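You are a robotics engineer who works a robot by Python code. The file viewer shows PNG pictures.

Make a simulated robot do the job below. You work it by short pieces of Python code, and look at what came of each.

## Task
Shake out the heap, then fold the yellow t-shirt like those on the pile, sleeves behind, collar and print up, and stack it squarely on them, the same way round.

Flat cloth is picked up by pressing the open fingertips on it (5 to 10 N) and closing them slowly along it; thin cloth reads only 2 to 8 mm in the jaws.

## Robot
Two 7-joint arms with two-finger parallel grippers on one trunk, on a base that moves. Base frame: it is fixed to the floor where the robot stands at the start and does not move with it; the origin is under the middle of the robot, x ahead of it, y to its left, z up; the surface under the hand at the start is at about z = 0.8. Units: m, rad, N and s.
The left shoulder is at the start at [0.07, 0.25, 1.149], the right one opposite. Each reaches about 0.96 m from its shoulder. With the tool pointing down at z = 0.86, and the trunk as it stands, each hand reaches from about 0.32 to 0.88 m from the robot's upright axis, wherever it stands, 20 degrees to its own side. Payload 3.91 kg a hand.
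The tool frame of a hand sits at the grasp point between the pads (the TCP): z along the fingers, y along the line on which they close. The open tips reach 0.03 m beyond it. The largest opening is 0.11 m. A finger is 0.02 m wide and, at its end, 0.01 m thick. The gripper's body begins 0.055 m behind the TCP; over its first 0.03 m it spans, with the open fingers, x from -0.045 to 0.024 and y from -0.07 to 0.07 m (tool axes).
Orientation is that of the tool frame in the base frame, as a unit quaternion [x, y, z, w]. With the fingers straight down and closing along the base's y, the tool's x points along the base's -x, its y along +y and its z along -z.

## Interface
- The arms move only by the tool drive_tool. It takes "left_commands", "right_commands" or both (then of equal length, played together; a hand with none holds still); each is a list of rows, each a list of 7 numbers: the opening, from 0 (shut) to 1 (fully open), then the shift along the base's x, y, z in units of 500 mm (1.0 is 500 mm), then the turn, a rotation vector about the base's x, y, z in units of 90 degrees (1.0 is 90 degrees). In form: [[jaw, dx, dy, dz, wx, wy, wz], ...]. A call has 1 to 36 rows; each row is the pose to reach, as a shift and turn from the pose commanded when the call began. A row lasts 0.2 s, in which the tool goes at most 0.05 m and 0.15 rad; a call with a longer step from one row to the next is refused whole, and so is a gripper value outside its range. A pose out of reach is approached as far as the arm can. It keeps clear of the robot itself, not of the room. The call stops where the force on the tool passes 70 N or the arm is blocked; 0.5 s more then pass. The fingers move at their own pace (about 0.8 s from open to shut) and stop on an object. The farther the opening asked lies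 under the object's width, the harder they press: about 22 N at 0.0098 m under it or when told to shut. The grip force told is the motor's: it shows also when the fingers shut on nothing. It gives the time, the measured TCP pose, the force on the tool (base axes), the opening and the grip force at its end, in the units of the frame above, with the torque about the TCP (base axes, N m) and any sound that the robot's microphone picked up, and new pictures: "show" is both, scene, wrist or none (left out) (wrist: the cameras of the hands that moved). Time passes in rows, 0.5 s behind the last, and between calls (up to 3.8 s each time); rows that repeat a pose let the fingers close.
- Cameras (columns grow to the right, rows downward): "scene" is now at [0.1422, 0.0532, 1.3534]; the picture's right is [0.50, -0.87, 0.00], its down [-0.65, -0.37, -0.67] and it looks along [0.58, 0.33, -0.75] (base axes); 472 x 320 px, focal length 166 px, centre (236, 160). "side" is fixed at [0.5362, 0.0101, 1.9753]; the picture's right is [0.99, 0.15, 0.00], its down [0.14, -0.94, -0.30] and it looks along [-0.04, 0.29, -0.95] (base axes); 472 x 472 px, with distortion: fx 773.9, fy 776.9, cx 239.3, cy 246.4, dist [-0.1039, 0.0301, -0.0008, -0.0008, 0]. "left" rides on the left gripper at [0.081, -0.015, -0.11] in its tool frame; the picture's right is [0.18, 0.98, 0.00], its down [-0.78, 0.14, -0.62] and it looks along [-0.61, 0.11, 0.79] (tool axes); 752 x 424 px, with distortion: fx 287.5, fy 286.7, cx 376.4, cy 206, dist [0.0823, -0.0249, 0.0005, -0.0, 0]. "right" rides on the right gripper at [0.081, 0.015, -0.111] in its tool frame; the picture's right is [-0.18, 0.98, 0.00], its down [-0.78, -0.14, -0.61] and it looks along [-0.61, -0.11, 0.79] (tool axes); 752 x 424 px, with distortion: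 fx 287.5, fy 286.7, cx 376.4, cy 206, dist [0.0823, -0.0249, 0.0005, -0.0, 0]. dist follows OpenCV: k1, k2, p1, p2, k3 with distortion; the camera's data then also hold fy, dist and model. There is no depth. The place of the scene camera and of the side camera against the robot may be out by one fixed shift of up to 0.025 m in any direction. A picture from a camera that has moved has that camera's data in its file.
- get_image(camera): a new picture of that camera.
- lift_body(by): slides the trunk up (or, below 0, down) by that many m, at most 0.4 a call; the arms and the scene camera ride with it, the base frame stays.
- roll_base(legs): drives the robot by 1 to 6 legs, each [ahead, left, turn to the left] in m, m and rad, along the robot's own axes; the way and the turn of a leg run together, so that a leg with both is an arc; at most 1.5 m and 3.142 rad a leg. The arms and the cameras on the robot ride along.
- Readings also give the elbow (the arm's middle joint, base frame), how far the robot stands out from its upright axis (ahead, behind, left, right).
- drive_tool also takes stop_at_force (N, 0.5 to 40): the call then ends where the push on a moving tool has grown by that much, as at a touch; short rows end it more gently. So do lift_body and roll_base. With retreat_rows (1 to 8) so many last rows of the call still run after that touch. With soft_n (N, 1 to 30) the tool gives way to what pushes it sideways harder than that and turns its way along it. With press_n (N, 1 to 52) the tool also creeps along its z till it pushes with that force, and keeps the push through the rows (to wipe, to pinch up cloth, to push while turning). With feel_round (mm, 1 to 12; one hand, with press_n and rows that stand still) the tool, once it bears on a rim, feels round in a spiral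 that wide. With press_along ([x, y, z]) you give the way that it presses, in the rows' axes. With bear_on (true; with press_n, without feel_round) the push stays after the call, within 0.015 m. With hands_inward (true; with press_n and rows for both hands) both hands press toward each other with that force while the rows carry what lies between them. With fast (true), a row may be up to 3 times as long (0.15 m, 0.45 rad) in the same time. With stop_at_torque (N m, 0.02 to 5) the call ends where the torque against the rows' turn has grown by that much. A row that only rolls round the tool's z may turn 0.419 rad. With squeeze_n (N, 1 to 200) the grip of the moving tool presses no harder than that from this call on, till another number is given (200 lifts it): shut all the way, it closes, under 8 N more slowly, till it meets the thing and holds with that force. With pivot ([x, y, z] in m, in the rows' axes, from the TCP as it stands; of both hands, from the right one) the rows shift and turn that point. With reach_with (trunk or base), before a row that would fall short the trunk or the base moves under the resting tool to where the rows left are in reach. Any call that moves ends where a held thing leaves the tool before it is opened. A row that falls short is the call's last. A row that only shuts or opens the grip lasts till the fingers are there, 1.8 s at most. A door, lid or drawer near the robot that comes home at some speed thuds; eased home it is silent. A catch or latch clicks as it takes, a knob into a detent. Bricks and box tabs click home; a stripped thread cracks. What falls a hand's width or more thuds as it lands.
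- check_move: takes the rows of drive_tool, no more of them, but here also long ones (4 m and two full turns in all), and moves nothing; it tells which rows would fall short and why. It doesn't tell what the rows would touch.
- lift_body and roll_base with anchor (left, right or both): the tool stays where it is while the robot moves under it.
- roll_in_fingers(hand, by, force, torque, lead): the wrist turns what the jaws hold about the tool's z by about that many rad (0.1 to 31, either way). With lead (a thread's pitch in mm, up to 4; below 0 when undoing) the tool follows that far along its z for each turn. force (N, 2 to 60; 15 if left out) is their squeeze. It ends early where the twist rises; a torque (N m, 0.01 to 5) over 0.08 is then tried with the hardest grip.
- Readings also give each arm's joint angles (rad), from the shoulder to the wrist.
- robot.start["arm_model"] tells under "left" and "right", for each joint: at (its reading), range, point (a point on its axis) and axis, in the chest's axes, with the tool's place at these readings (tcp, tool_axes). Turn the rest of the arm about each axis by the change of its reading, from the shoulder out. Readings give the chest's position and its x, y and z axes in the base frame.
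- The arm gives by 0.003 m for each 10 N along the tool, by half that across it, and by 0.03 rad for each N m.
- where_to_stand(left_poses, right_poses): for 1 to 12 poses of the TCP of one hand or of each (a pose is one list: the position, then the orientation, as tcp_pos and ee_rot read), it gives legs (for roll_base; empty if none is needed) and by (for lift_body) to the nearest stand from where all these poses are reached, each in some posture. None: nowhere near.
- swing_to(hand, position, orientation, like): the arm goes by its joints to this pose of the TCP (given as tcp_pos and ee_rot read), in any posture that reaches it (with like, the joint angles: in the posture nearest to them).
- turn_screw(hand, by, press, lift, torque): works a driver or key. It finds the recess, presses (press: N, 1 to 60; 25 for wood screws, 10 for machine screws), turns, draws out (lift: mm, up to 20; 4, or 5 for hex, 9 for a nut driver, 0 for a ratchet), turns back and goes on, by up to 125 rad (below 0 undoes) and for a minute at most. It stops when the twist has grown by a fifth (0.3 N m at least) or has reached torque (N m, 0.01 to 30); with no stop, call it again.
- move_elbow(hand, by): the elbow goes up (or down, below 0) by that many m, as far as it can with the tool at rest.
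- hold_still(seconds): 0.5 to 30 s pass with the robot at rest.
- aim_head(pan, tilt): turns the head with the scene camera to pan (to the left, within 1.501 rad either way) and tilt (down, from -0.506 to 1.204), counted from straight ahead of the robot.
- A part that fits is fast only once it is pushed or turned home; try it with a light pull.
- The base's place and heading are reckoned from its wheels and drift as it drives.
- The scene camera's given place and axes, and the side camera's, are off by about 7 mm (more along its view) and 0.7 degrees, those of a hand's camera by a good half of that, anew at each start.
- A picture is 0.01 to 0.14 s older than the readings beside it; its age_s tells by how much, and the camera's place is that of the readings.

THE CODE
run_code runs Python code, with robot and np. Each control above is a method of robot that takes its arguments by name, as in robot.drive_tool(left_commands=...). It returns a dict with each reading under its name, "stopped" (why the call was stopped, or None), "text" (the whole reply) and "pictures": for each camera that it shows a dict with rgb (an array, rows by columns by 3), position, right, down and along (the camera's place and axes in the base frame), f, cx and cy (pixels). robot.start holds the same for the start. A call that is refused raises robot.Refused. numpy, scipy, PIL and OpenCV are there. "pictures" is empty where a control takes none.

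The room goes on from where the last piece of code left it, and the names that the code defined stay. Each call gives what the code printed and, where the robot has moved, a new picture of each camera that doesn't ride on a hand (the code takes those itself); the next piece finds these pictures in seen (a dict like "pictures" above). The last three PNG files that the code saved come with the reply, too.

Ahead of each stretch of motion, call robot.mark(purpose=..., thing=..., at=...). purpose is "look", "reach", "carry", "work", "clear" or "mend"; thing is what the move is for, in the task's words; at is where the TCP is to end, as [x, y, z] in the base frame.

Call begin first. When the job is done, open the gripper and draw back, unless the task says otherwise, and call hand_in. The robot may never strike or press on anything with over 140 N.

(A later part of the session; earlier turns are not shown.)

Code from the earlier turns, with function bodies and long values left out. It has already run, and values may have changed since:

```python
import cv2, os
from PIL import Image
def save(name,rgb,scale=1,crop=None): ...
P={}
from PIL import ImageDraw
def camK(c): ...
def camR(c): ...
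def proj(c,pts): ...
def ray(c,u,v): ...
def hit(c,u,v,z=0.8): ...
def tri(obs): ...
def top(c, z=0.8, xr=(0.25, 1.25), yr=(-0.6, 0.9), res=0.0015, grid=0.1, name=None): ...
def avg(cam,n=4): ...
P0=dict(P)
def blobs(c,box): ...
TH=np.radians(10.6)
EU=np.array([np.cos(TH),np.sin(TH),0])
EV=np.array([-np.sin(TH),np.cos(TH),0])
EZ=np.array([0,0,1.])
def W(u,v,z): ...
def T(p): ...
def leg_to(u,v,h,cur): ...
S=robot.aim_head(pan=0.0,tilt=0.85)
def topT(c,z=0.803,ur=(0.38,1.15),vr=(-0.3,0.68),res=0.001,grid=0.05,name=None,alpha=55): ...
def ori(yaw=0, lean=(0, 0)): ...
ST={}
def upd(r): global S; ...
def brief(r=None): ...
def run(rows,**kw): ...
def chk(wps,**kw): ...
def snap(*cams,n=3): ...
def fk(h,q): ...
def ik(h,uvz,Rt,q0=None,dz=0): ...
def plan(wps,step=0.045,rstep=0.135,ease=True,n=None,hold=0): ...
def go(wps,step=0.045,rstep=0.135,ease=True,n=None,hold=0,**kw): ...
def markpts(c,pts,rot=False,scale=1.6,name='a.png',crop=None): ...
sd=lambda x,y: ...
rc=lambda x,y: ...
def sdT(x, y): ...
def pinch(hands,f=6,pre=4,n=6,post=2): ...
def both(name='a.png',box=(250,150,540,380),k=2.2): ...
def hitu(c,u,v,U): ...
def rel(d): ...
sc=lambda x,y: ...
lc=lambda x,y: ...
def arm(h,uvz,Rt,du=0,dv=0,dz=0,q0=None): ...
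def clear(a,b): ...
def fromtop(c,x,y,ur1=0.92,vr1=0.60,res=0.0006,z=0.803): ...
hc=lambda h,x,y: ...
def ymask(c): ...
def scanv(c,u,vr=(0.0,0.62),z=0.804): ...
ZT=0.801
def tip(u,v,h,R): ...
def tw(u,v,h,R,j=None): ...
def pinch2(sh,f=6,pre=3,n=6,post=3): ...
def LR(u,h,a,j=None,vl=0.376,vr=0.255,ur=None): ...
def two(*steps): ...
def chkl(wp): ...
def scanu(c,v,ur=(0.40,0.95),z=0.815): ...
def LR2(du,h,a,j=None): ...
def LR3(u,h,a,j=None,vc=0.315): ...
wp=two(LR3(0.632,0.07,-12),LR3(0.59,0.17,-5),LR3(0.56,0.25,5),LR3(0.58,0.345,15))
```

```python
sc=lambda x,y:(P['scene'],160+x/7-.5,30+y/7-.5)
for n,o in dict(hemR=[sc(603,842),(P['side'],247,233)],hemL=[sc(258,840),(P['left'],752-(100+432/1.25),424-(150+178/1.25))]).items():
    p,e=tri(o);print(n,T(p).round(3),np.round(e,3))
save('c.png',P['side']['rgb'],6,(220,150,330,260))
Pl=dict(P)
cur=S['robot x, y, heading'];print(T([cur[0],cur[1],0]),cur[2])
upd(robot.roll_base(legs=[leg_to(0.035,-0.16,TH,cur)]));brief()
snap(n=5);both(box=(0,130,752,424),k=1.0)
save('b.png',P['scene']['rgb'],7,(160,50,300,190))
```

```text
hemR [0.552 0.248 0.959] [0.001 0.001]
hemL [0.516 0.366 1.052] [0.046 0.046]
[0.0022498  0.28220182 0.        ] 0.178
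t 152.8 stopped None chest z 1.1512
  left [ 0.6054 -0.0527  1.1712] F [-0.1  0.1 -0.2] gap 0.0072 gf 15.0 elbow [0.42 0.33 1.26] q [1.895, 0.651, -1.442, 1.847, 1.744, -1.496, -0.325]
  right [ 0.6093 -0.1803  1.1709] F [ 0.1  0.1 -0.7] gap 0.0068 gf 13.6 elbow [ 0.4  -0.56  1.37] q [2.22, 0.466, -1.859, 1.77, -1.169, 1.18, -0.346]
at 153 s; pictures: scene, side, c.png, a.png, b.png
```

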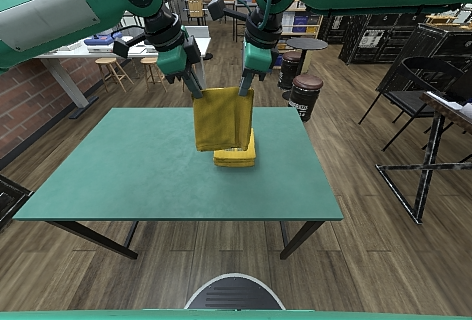

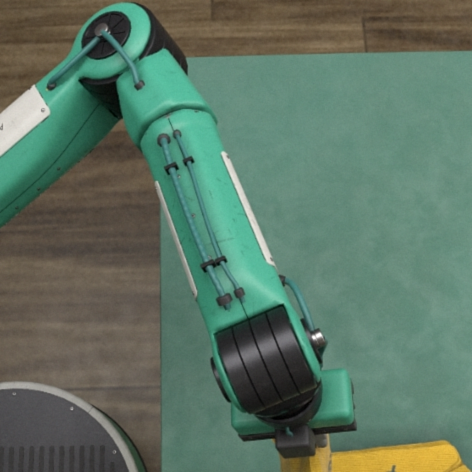

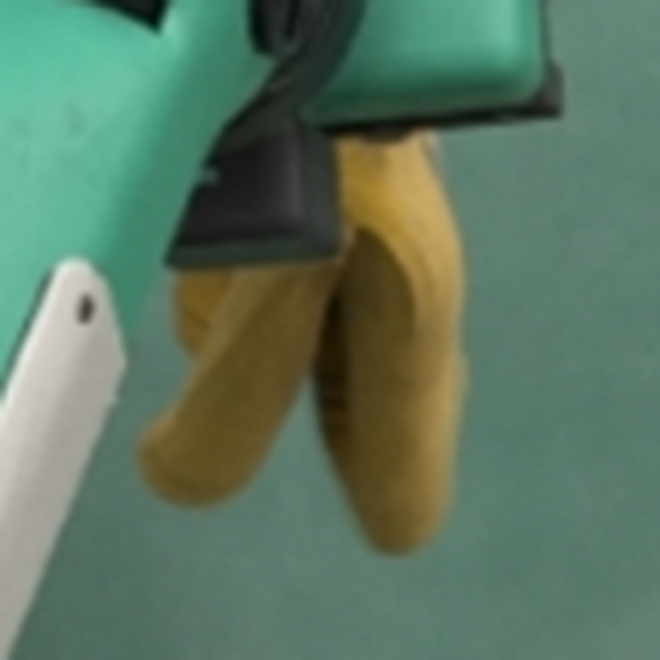

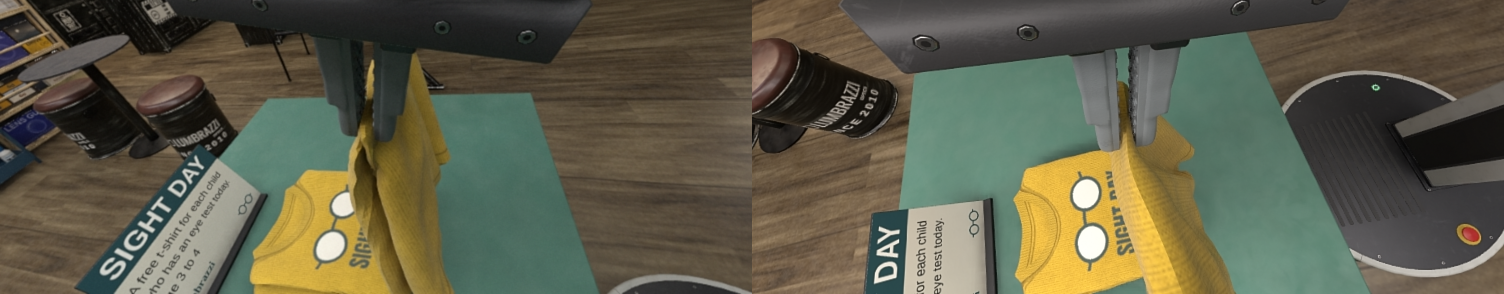

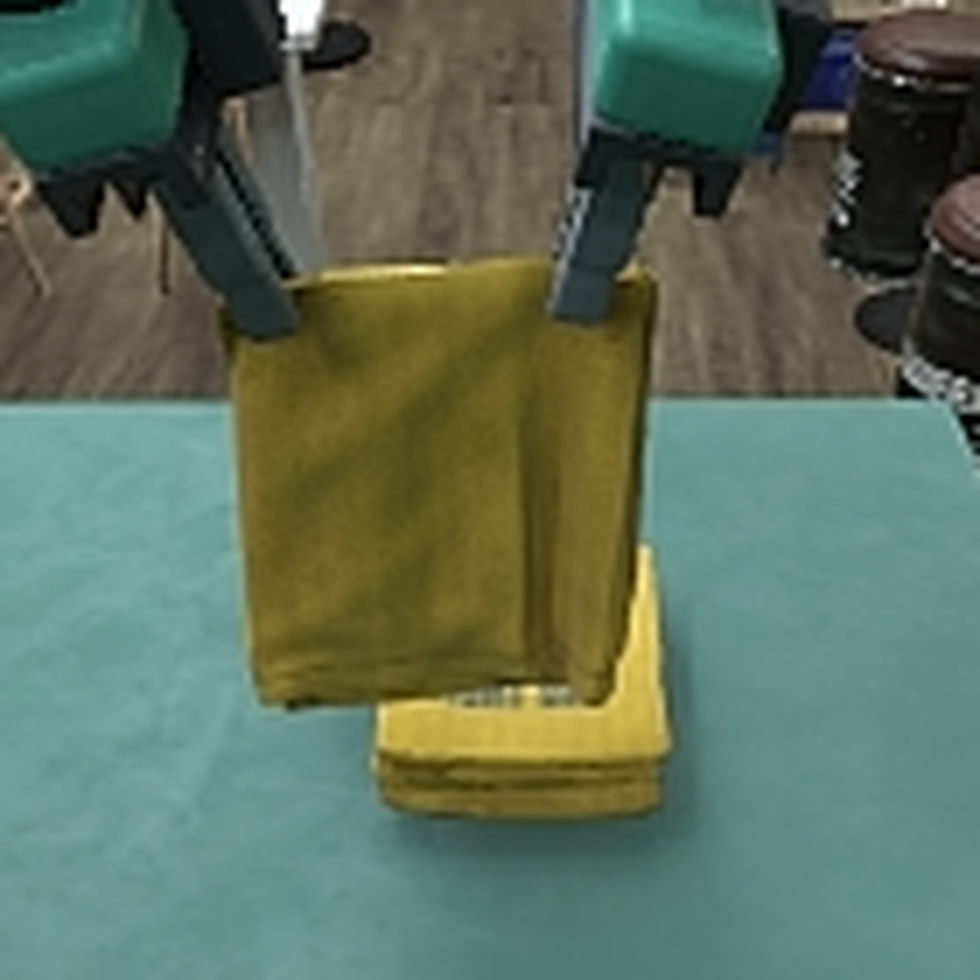

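```python
topT(P['right'],z=0.863,ur=(0.58,0.98),vr=(-0.28,0.02),res=0.0005,grid=0.02,name='a.png')
topT(P['left'],z=0.863,ur=(0.58,0.98),vr=(-0.28,0.02),res=0.0005,grid=0.02,name='b.png')
def front(c,U,vr,zr,res=0.0005,name='c.png',grid=0.02):
    zs=np.arange(zr[1],zr[0],-res);vs=np.arange(vr[1],vr[0],-res);Zz,V=np.meshgrid(zs,vs,indexing='ij')
    uv=proj(c,U*EU+V.ravel()[:,None]*EV+Zz.ravel()[:,None]*EZ).astype(np.float32)
    im=Image.fromarray(cv2.remap(c['rgb'],uv[:,0].reshape(V.shape),uv[:,1].reshape(V.shape),cv2.INTER_CUBIC));dr=ImageDraw.Draw(im,'RGBA')
    for z in np.arange(np.ceil(zr[0]/grid)*grid,zr[1],grid): r=(zr[1]-z)/res;dr.line([(0,r),(im.width,r)],fill=(255,255,255,50));dr.text((2,r),'%.2f'%z,fill=(255,30,30,255))
    for v in np.arange(np.ceil(vr[0]/grid)*grid,vr[1],grid): q=(vr[1]-v)/res;dr.line([(q,0),(q,im.height)],fill=(255,255,255,50));dr.text((q+2,2),'%.2f'%v,fill=(255,30,30,255))
    im.save(name)
front(P['scene'],0.61,(-0.26,0.02),(0.88,1.2))
s=P['scene'];print('pile near corners',[T(hit(s,160+x/7-.5,50+y/7-.5,0.858)).round(3) for x,y in[(375,758),(670,750),(650,548)]])
print('table',[T(hit(s,x,y,0.8)).round(3) for x,y in[(343,218),(296,108),(13,218)]])
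for h in('left','right'): print(h,T(ST[h]['p']+0.03*ST[h]['R'].apply([0,0,1])).round(3))
L=lambda x,y:(P['left'],752-x-.5,424-(130+y)-.5);R_=lambda x,y:(P['right'],752-(x-752)-.5,424-(130+y)-.5)
for n,o in dict(signTop=[L(199,145),R_(872,213)],signBase=[L(267,196),R_(993,199)],lens=[L(331,246),R_(1091,240)]).items():
    p,e=tri(o);print(n,T(p).round(3),np.round(e,3))
```

```text
pile near corners [array([ 0.642, -0.057,  0.858]), array([ 0.648, -0.228,  0.858]), array([ 0.835, -0.228,  0.858])]
table [array([ 0.418, -0.514,  0.8  ]), array([ 1.103, -0.518,  0.8  ]), array([0.419, 0.609, 0.8  ])]
left [ 0.613 -0.06   1.143]
right [ 0.617 -0.173  1.143]
signTop [ 0.986 -0.201  0.961] [0.001 0.001]
signBase [ 0.923 -0.203  0.82 ] [0.002 0.002]
lens [ 0.744 -0.11   0.866] [0.002 0.002]
at 153 s; pictures: a.png, b.png, c.png
```

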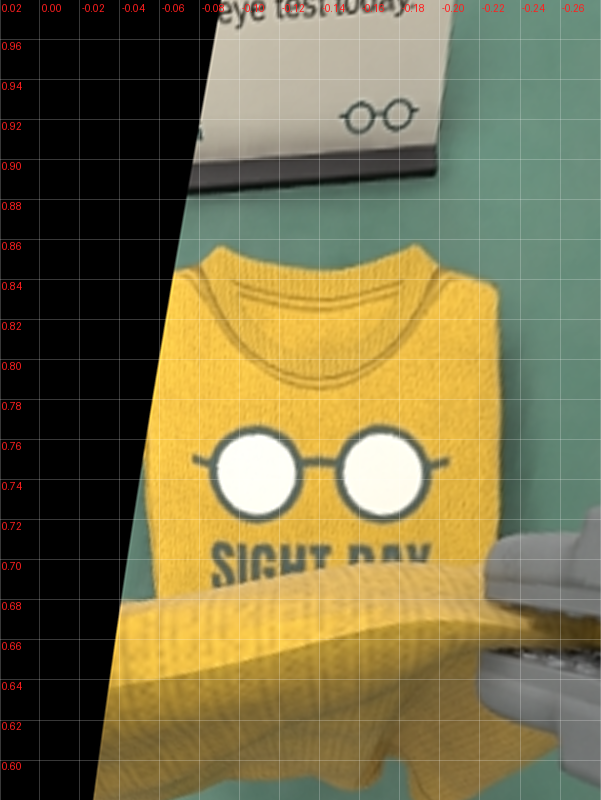

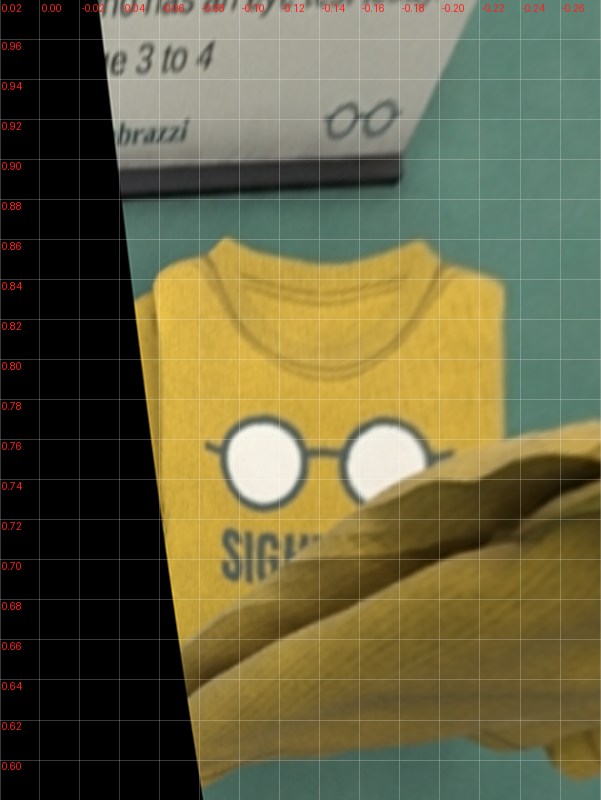

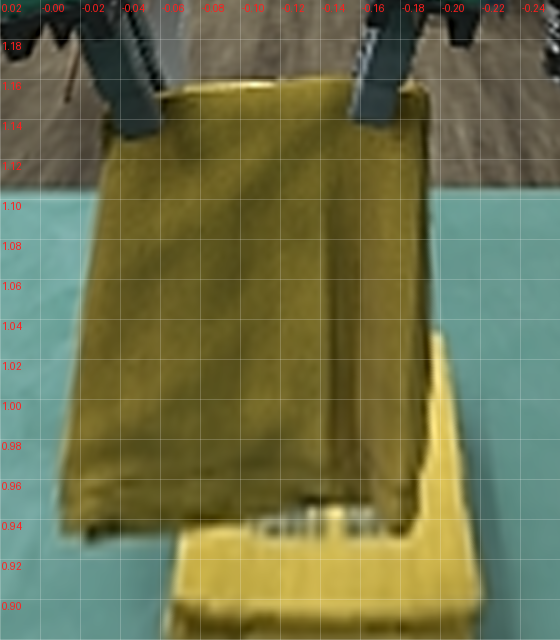

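```python
def LR4(u,z,a,j=None,vc=-0.143): return LR(u,z-ZT,a,j,vl=vc+0.057,vr=vc-0.057,ur=u+0.002)
wp=two(LR4(0.82,1.115,52))
chk(wp,step=0.035)
chkl(two(LR4(0.82,1.115,52),LR4(0.85,1.06,52),LR4(0.78,1.035,52),LR4(0.69,0.975,55),LR4(0.645,0.89,60),LR4(0.60,0.90,60)))
go(wp,step=0.035,hold=1)
snap(n=4);both(box=(0,130,752,424),k=1.0)
save('b.png',P['scene']['rgb'],7,(160,50,300,190))
save('c.png',np.rot90(P['left']['rgb'],2),2.2,(100,130,640,424))
```

```text
7 rows: every row is in reach
right hand would fall short: row 31, 32, 33, 34 (row 31: joint 3, 5 at its end (1 is at the shoulder); short by 0.01 m and 0.017 rad; another posture of the arm reaches the last pose; with reach_with the robot looks for a place from which the rows are in reach)
t 155.3 stopped None chest z 1.1513
  left [ 0.7962 -0.0795  1.1325] F [-0.1 -0.2 -0.3] gap 0.0067 gf 14.1 elbow [0.46 0.28 1.22] q [1.761, 0.522, -1.588, 1.627, 0.962, -1.054, -0.272]
  right [ 0.7979 -0.2052  1.1328] F [-0.2  0.5 -0.5] gap 0.0063 gf 13.1 elbow [ 0.44 -0.54  1.33] q [2.1, 0.405, -2.07, 1.602, -2.0, 0.763, -0.052]
  > left joints allow a turn about the tool's z of: [3.142, -4.363]
  > right joints allow a turn about the tool's z of: [4.014, -3.142]
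at 157 s; pictures: scene, side, a.png, b.png, c.png
```

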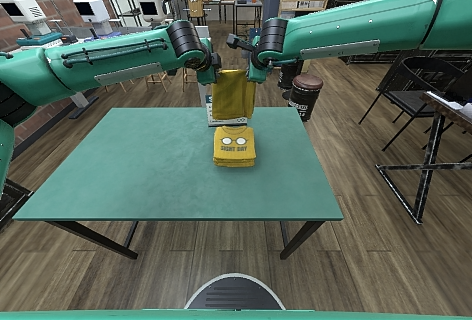

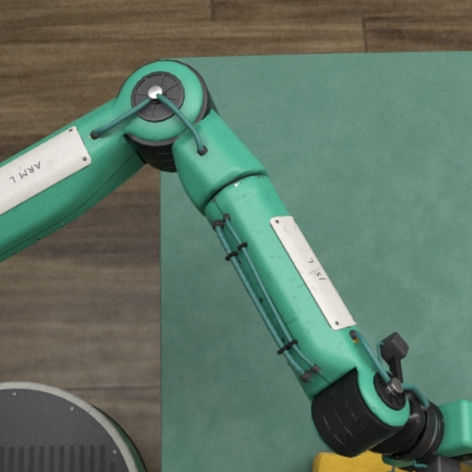

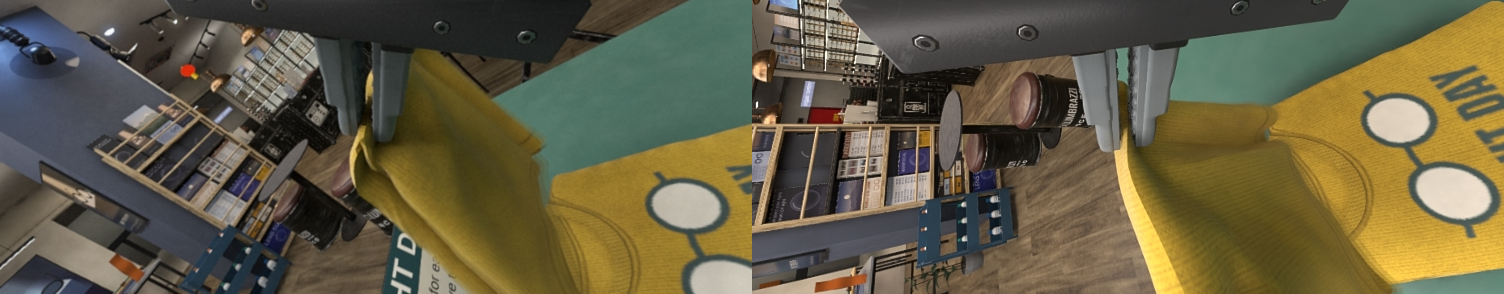

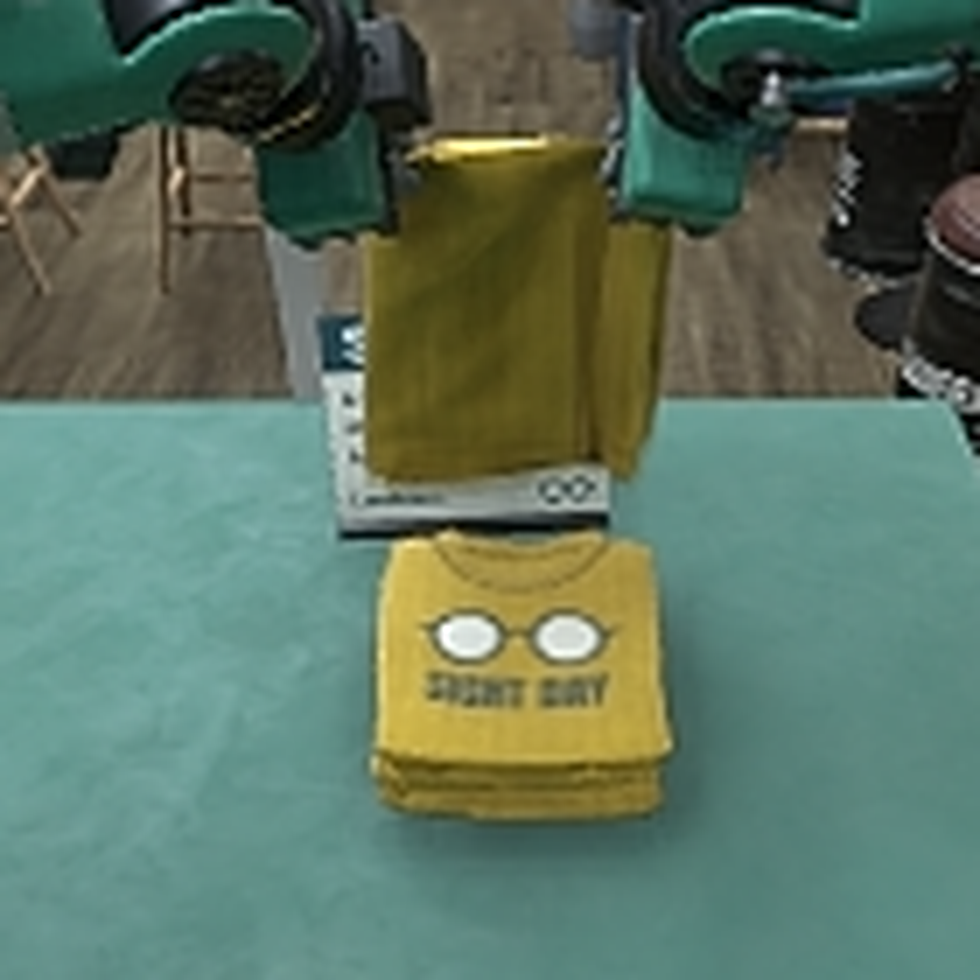

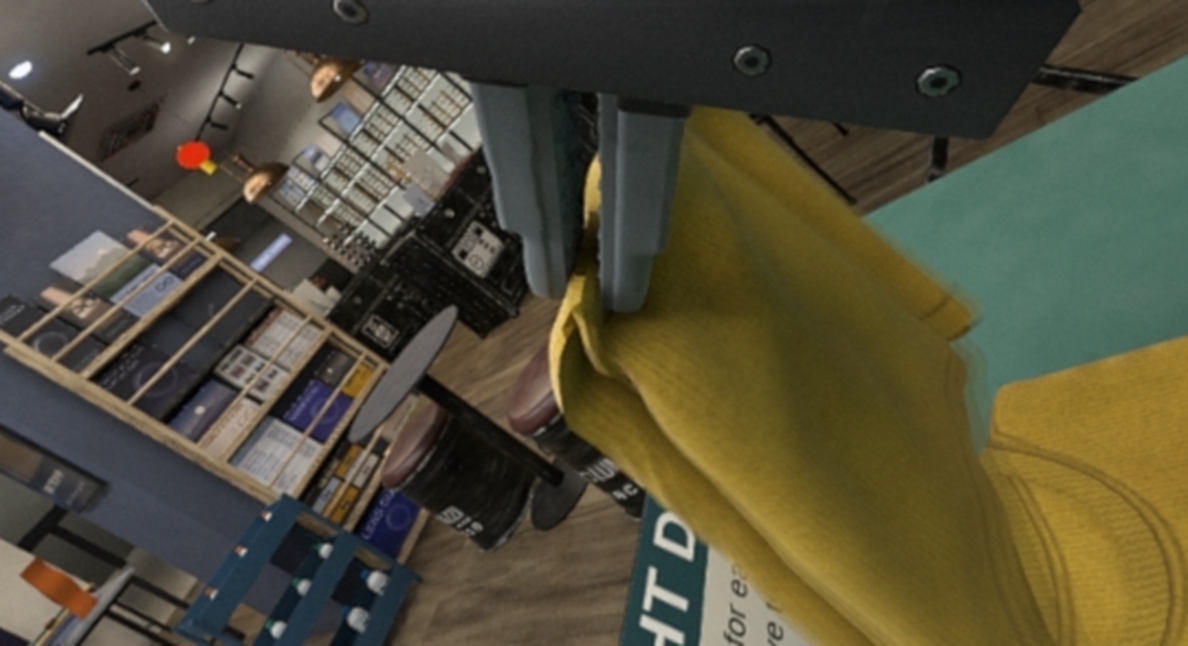

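```python
snap(n=2)
for h in('left','right'): save(h+'.png',np.rot90(P[h]['rgb'],2),2.2,(200,130,752,424))
save('b.png',P['scene']['rgb'],7,(160,50,300,190))
for a,e in [(50,45),(45,40),(55,52)]:
    print(a);chkl(two(LR4(0.84,1.06,52),LR4(0.78,1.035,52),LR4(0.69,0.975,a),LR4(0.645,0.89,a),LR4(0.60,0.91,e)))
```

```text
50
every row is in reach
45
every row is in reach
55
every row is in reach
at 158 s; pictures: scene, side, left.png, right.png, b.png
```

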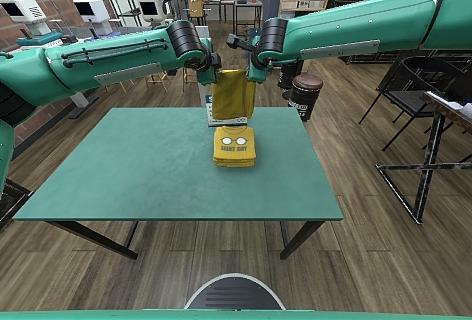

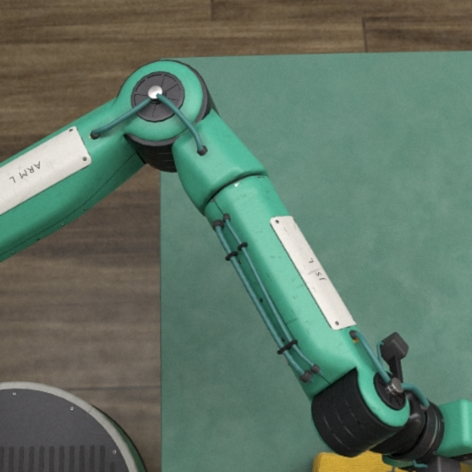

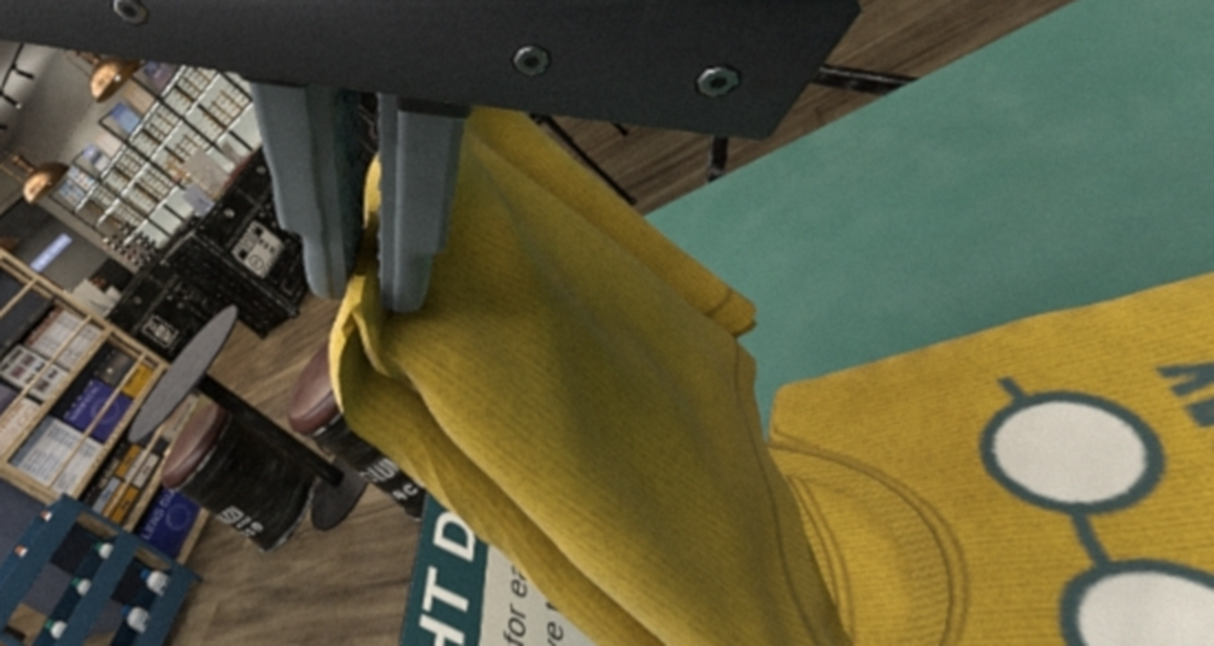

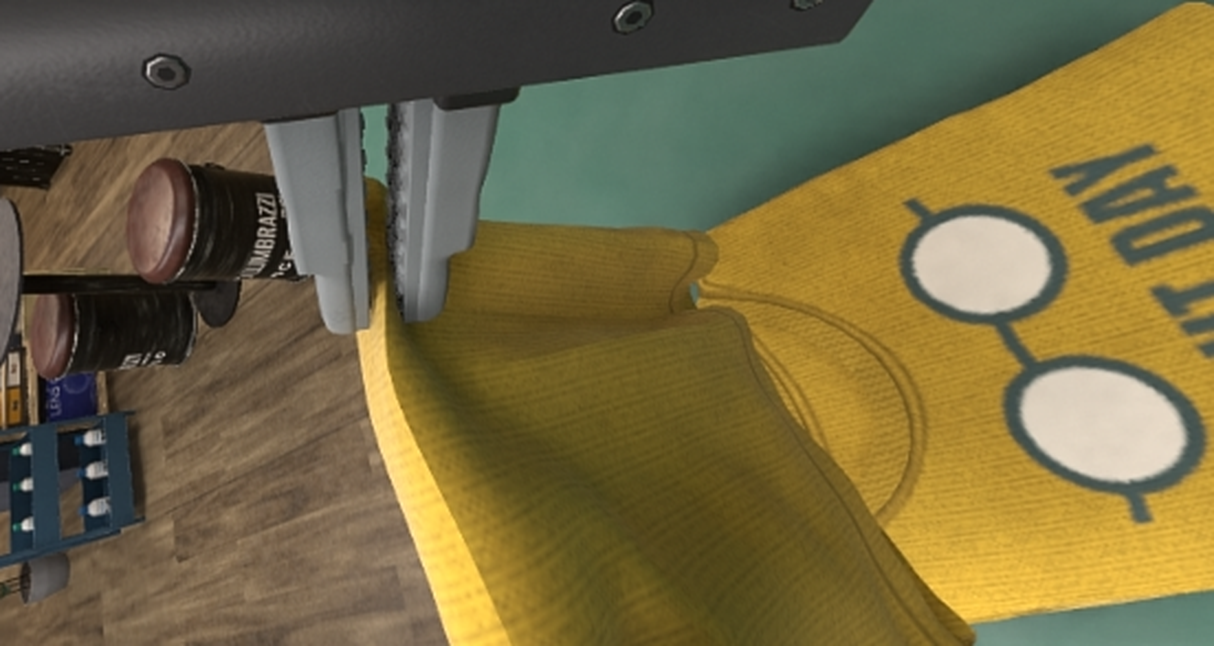

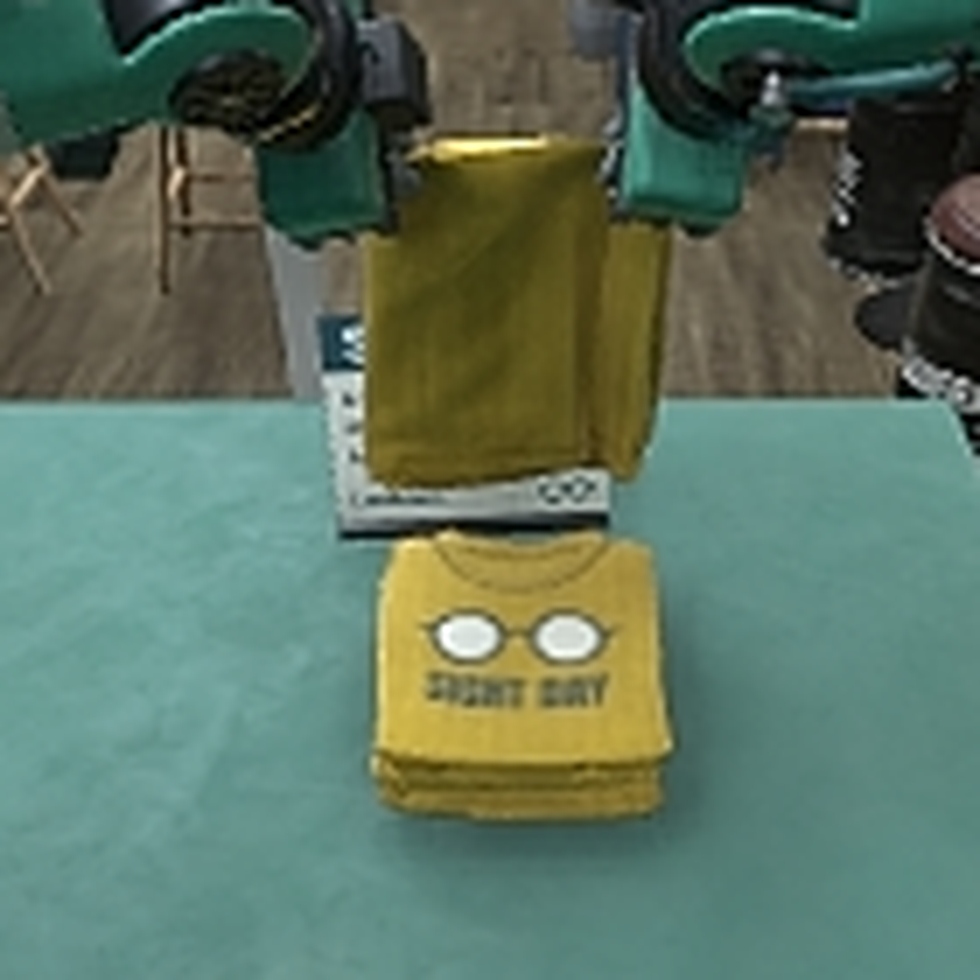

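```python
hc=lambda h,x,y:(P[h],752-(200+x/2.2)-.5,424-(130+y/2.2)-.5)
sc=lambda x,y:(P['scene'],160+x/7-.5,50+y/7-.5)
for n,o in dict(hemR=[sc(625,480),hc('left',755,315),hc('right',716,255)],hemL=[sc(378,483),hc('right',975,638)],kink=[hc('left',738,343),hc('right',742,318)]).items():
    p,e=tri(o);print(n,T(p).round(3),np.round(e,3))
for h in('left','right'): print(h,T(ST[h]['p']+0.03*ST[h]['R'].apply([0,0,1])).round(3))
```

```text
hemR [ 0.809 -0.206  0.934] [0.003 0.006 0.003]
hemL [ 0.795 -0.06   0.936] [0.006 0.006]
kink [ 0.806 -0.174  0.959] [0.005 0.005]
left [ 0.82  -0.086  1.115]
right [ 0.821 -0.199  1.115]
at 158 s; pictures: none, as the robot has not moved
```

```python
wp=two(LR4(0.864,1.08,52,vc=-0.146),LR4(0.866,1.043,52,vc=-0.146),LR4(0.82,1.026,52,vc=-0.145),LR4(0.755,1.003,53,vc=-0.142))
chk(wp,step=0.022)
go(wp,step=0.022)
snap(n=2)
for h in('left','right'): save(h+'.png',np.rot90(P[h]['rgb'],2),2.2,(200,130,752,424))
save('b.png',P['scene']['rgb'],7,(160,50,300,190))
```

```text
12 rows: every row is in reach
t 161.2 stopped None chest z 1.1523
  left [ 0.732  -0.0788  1.0198] F [ 0.1 -0.3 -0.2] gap 0.0067 gf 14.1 elbow [0.45 0.31 1.16] q [1.595, 0.599, -1.653, 1.876, 0.665, -1.08, -0.016]
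  right [ 0.7338 -0.2058  1.0198] F [-0.3  0.2 -0.1] gap 0.0062 gf 12.0 elbow [ 0.45 -0.56  1.27] q [1.937, 0.468, -2.086, 1.857, -2.433, 0.876, 0.305]
  > left joints allow a turn about the tool's z of: [3.84, -4.363]
  > right joints allow a turn about the tool's z of: [3.665, -3.84]
at 162 s; pictures: scene, side, left.png, right.png, b.png
```

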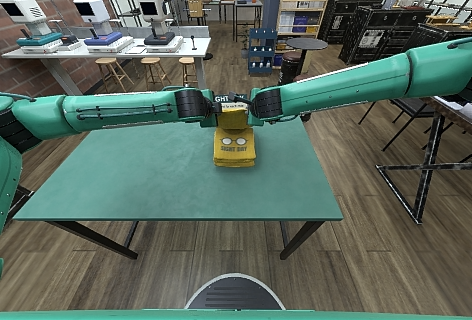

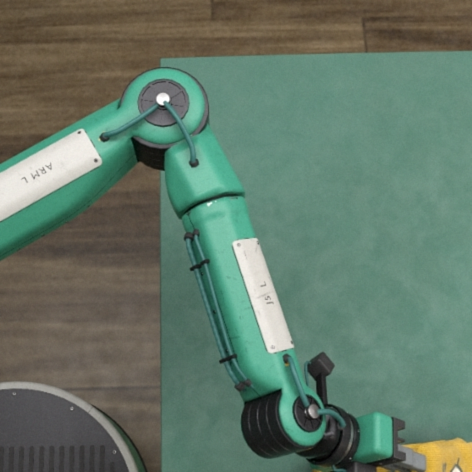

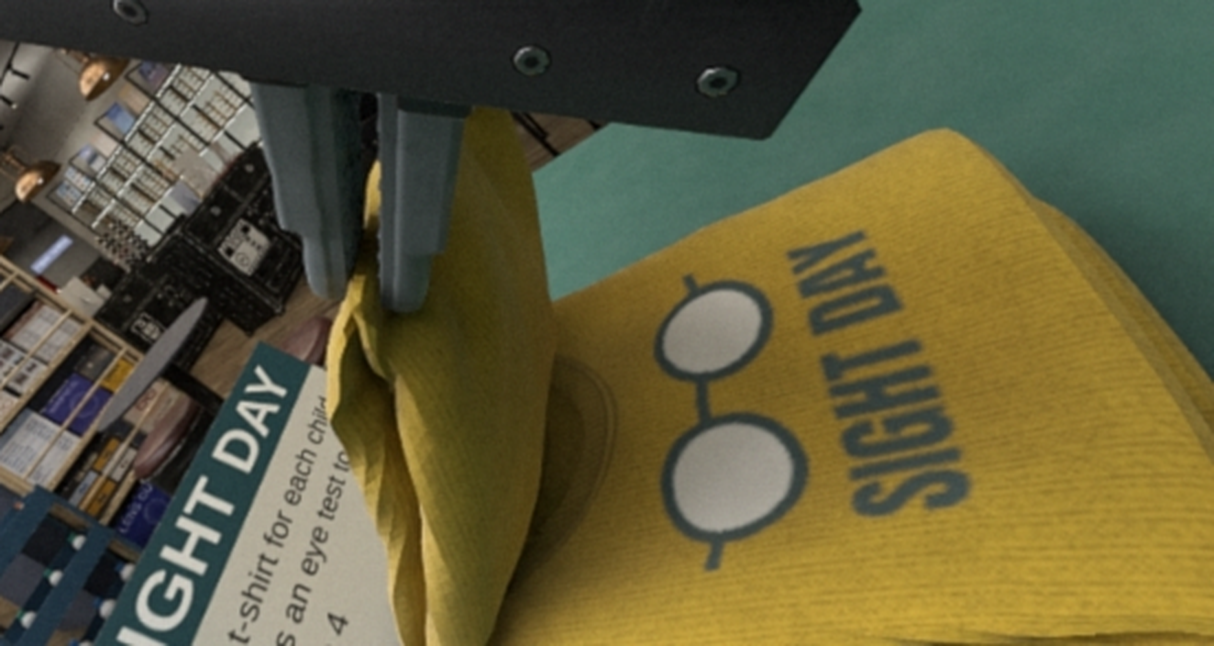

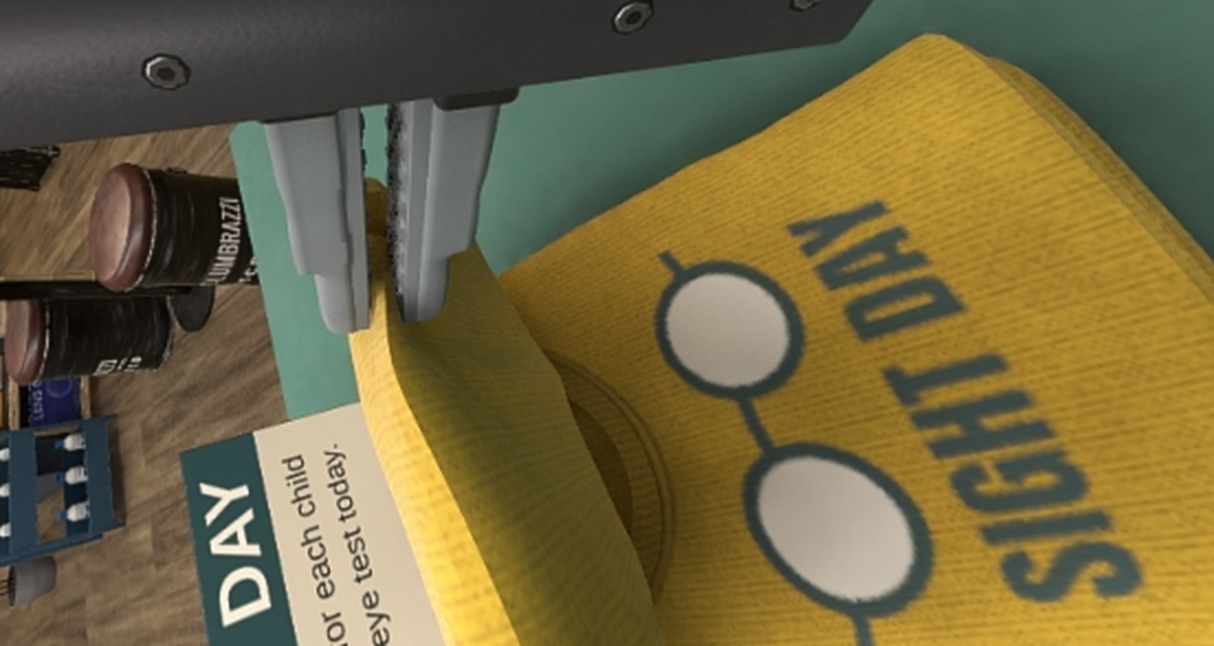

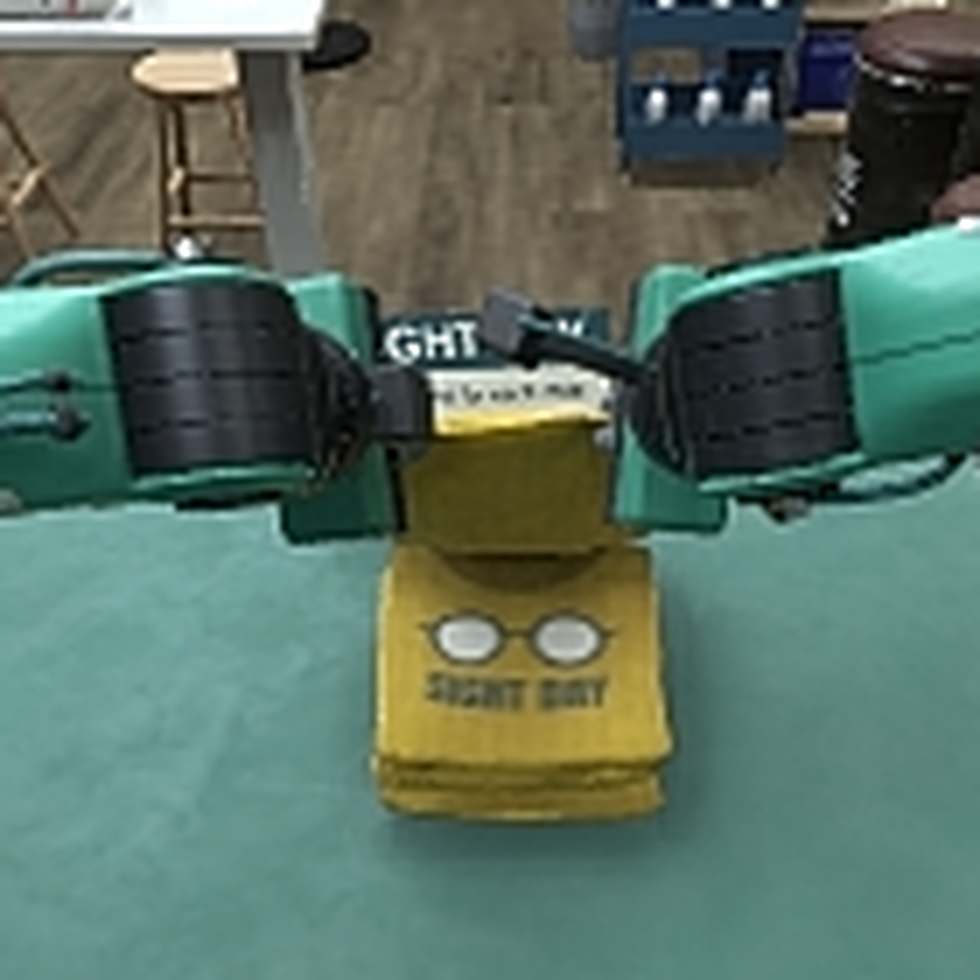

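```python
wp=two(LR4(0.705,0.968,54,vc=-0.140),LR4(0.67,0.925,55,vc=-0.138),LR4(0.656,0.895,55,vc=-0.138))
go(wp,step=0.022)
snap(n=3)
for h in('left','right'): save(h+'.png',np.rot90(P[h]['rgb'],2),2.0,(100,130,752,424))
save('b.png',P['scene']['rgb'],9,(185,85,285,185))
```

```text
t 163.9 stopped None chest z 1.1511
  left [ 0.6315 -0.074   0.9118] F [ 0.4 -0.3 -0.3] gap 0.0067 gf 13.9 elbow [0.43 0.33 1.08] q [1.381, 0.651, -1.751, 2.128, 0.265, -1.232, 0.225]
  right [ 0.6336 -0.2007  0.912 ] F [ 0.   0.7 -0.2] gap 0.0062 gf 12.1 elbow [ 0.47 -0.56  1.2 ] q [1.724, 0.466, -2.135, 2.094, -2.822, 1.155, 0.59]
  > left joints allow a turn about the tool's z of: [4.014, -4.189]
  > right joints allow a turn about the tool's z of: [2.793, -4.014]
at 164 s; pictures: scene, side, left.png, right.png, b.png
```

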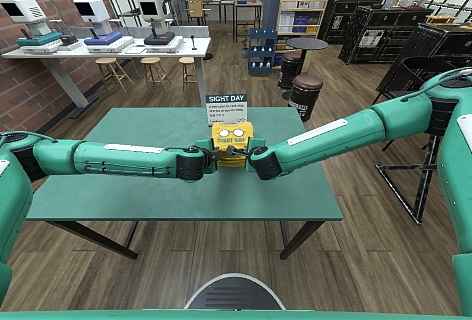

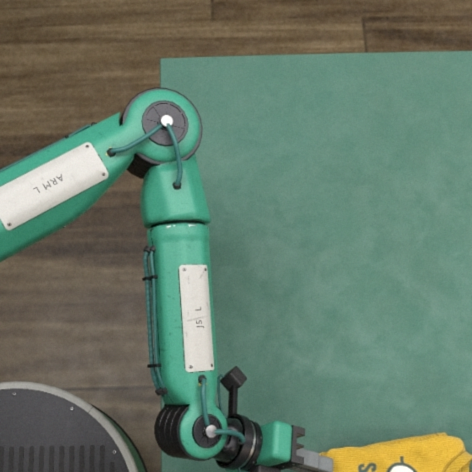

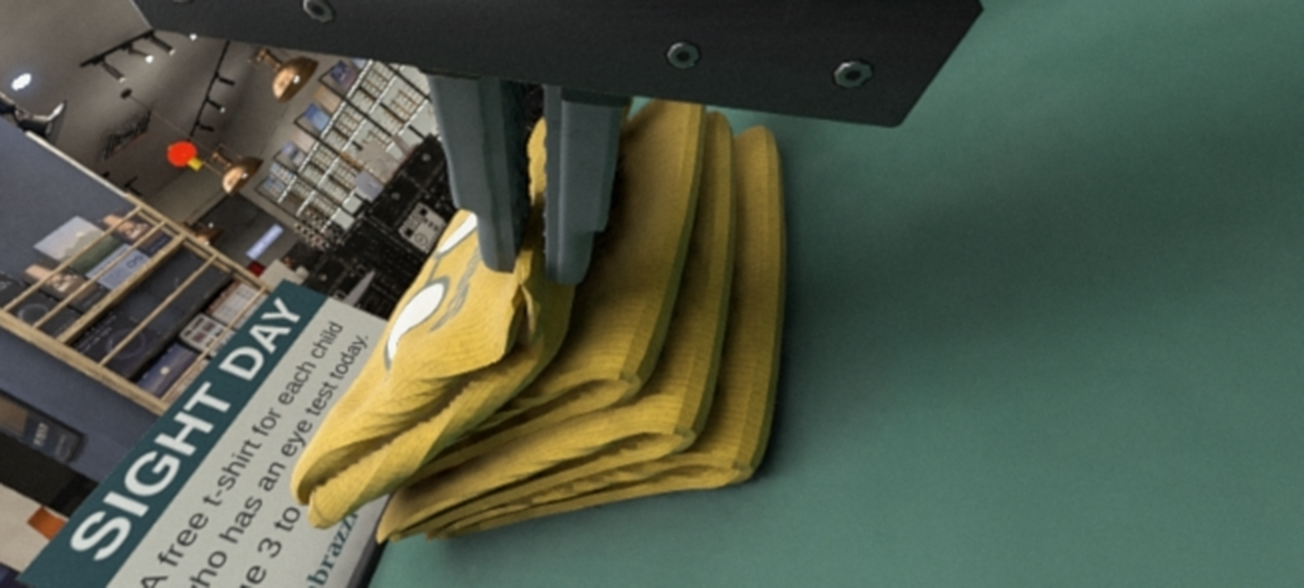

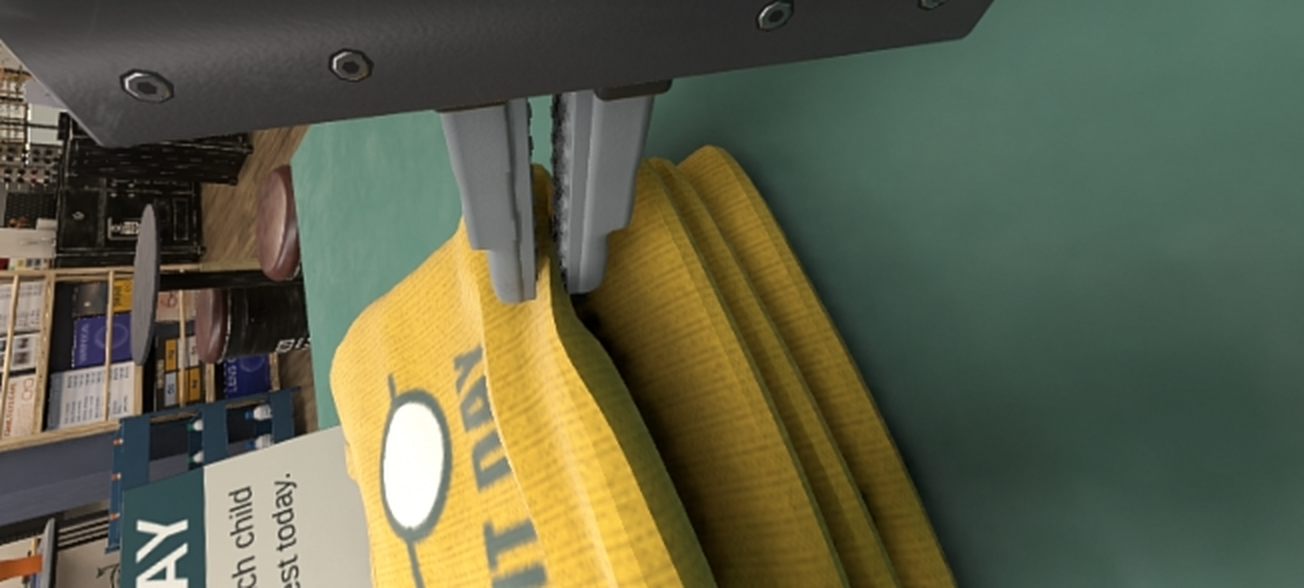

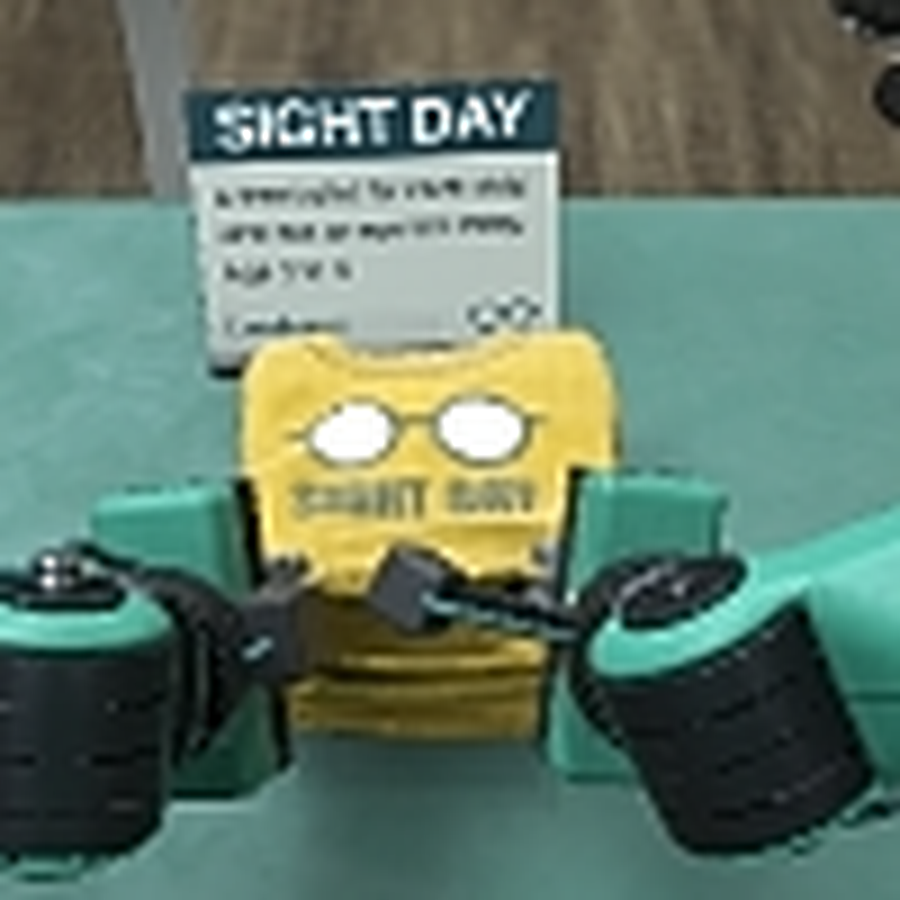

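```python
hc=lambda h,x,y:(P[h],752-(100+x/2.0)-.5,424-(130+y/2.0)-.5)
sc=lambda x,y:(P['scene'],185+x/9-.5,85+y/9-.5)
for n,o in dict(farL=[sc(250,355),hc('left',296,485)],farR=[sc(605,345),hc('right',335,358)],lensL=[sc(352,433),hc('left',412,322)],lensR=[sc(482,428),hc('right',415,465)],lensR2=[hc('left',455,228),hc('right',415,465)]).items():
    p,e=tri(o);print(n,T(p).round(3),np.round(e,3))
topT(P['scene'],z=0.89,ur=(0.58,0.92),vr=(-0.29,0.02),res=0.0005,grid=0.02,name='a.png')
topT(P['side'],z=0.885,ur=(0.58,0.92),vr=(-0.14,0.02),res=0.0005,grid=0.02,name='b.png')
topT(P0['side'],z=0.86,ur=(0.58,0.92),vr=(-0.14,0.02),res=0.0005,grid=0.02,name='c.png')
```

```text
farL [ 0.816 -0.043  0.894] [0.001 0.001]
farR [ 0.831 -0.22   0.891] [0.003 0.003]
lensL [ 0.754 -0.096  0.897] [0.002 0.002]
lensR [ 0.752 -0.158  0.9  ] [0.001 0.001]
lensR2 [ 0.765 -0.157  0.897] [0.004 0.004]
at 164 s; pictures: a.png, b.png, c.png
```

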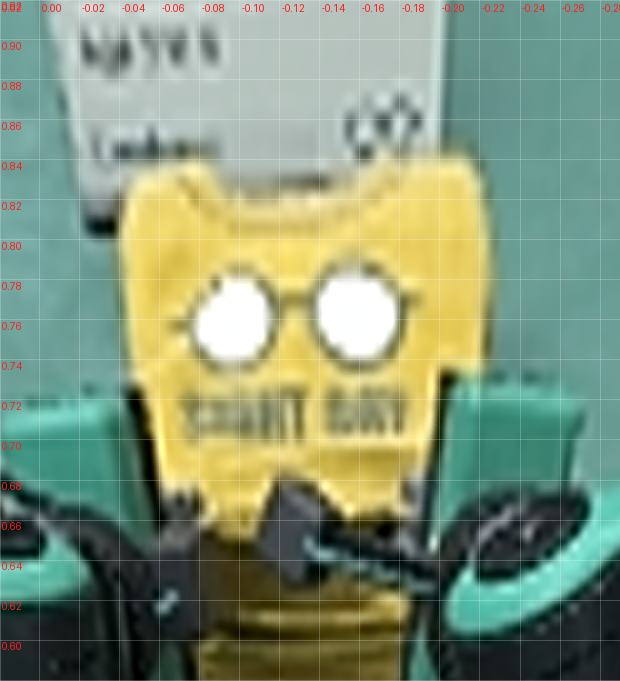

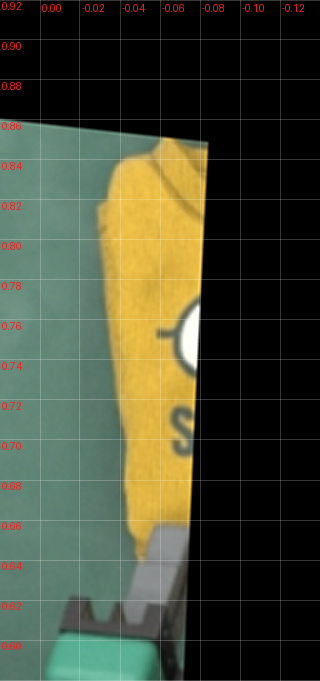

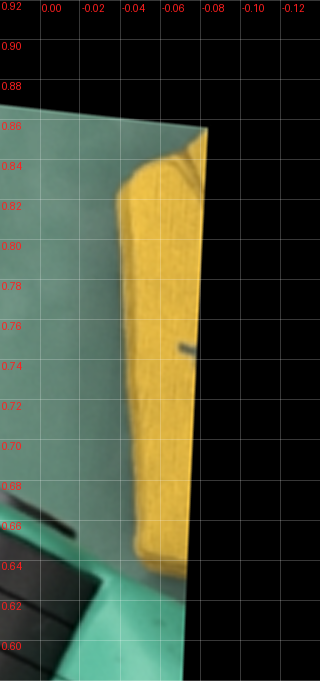

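```python
def LR5(ul,ur,z,a,j=None,vc=-0.145): return LR(ul,z-ZT,a,j,vl=vc+0.058,vr=vc-0.058,ur=ur)
go(two(LR5(0.654,0.649,0.888,54,vc=-0.146)),n=5)
snap(n=3)
topT(P['scene'],z=0.893,ur=(0.58,0.92),vr=(-0.29,0.02),res=0.0005,grid=0.02,name='a.png')
topT(P['side'],z=0.89,ur=(0.58,0.92),vr=(-0.14,0.02),res=0.0005,grid=0.02,name='b.png')
both('c.png',(150,130,640,424),1.4)
```

```text
t 165.4 stopped None chest z 1.1513
  left [ 0.63   -0.0821  0.9048] F [-0.  -0.2  0.1] gap 0.0067 gf 14.2 elbow [0.44 0.32 1.08] q [1.382, 0.625, -1.766, 2.112, 0.278, -1.234, 0.241]
  right [ 0.6248 -0.2103  0.9048] F [-0.1  1.2 -0.3] gap 0.0062 gf 12.3 elbow [ 0.47 -0.57  1.19] q [1.717, 0.489, -2.145, 2.117, -2.824, 1.155, 0.583]
  > left joints allow a turn about the tool's z of: [4.014, -4.189]
  > right joints allow a turn about the tool's z of: [2.793, -4.014]
at 166 s; pictures: scene, side, a.png, b.png, c.png
```

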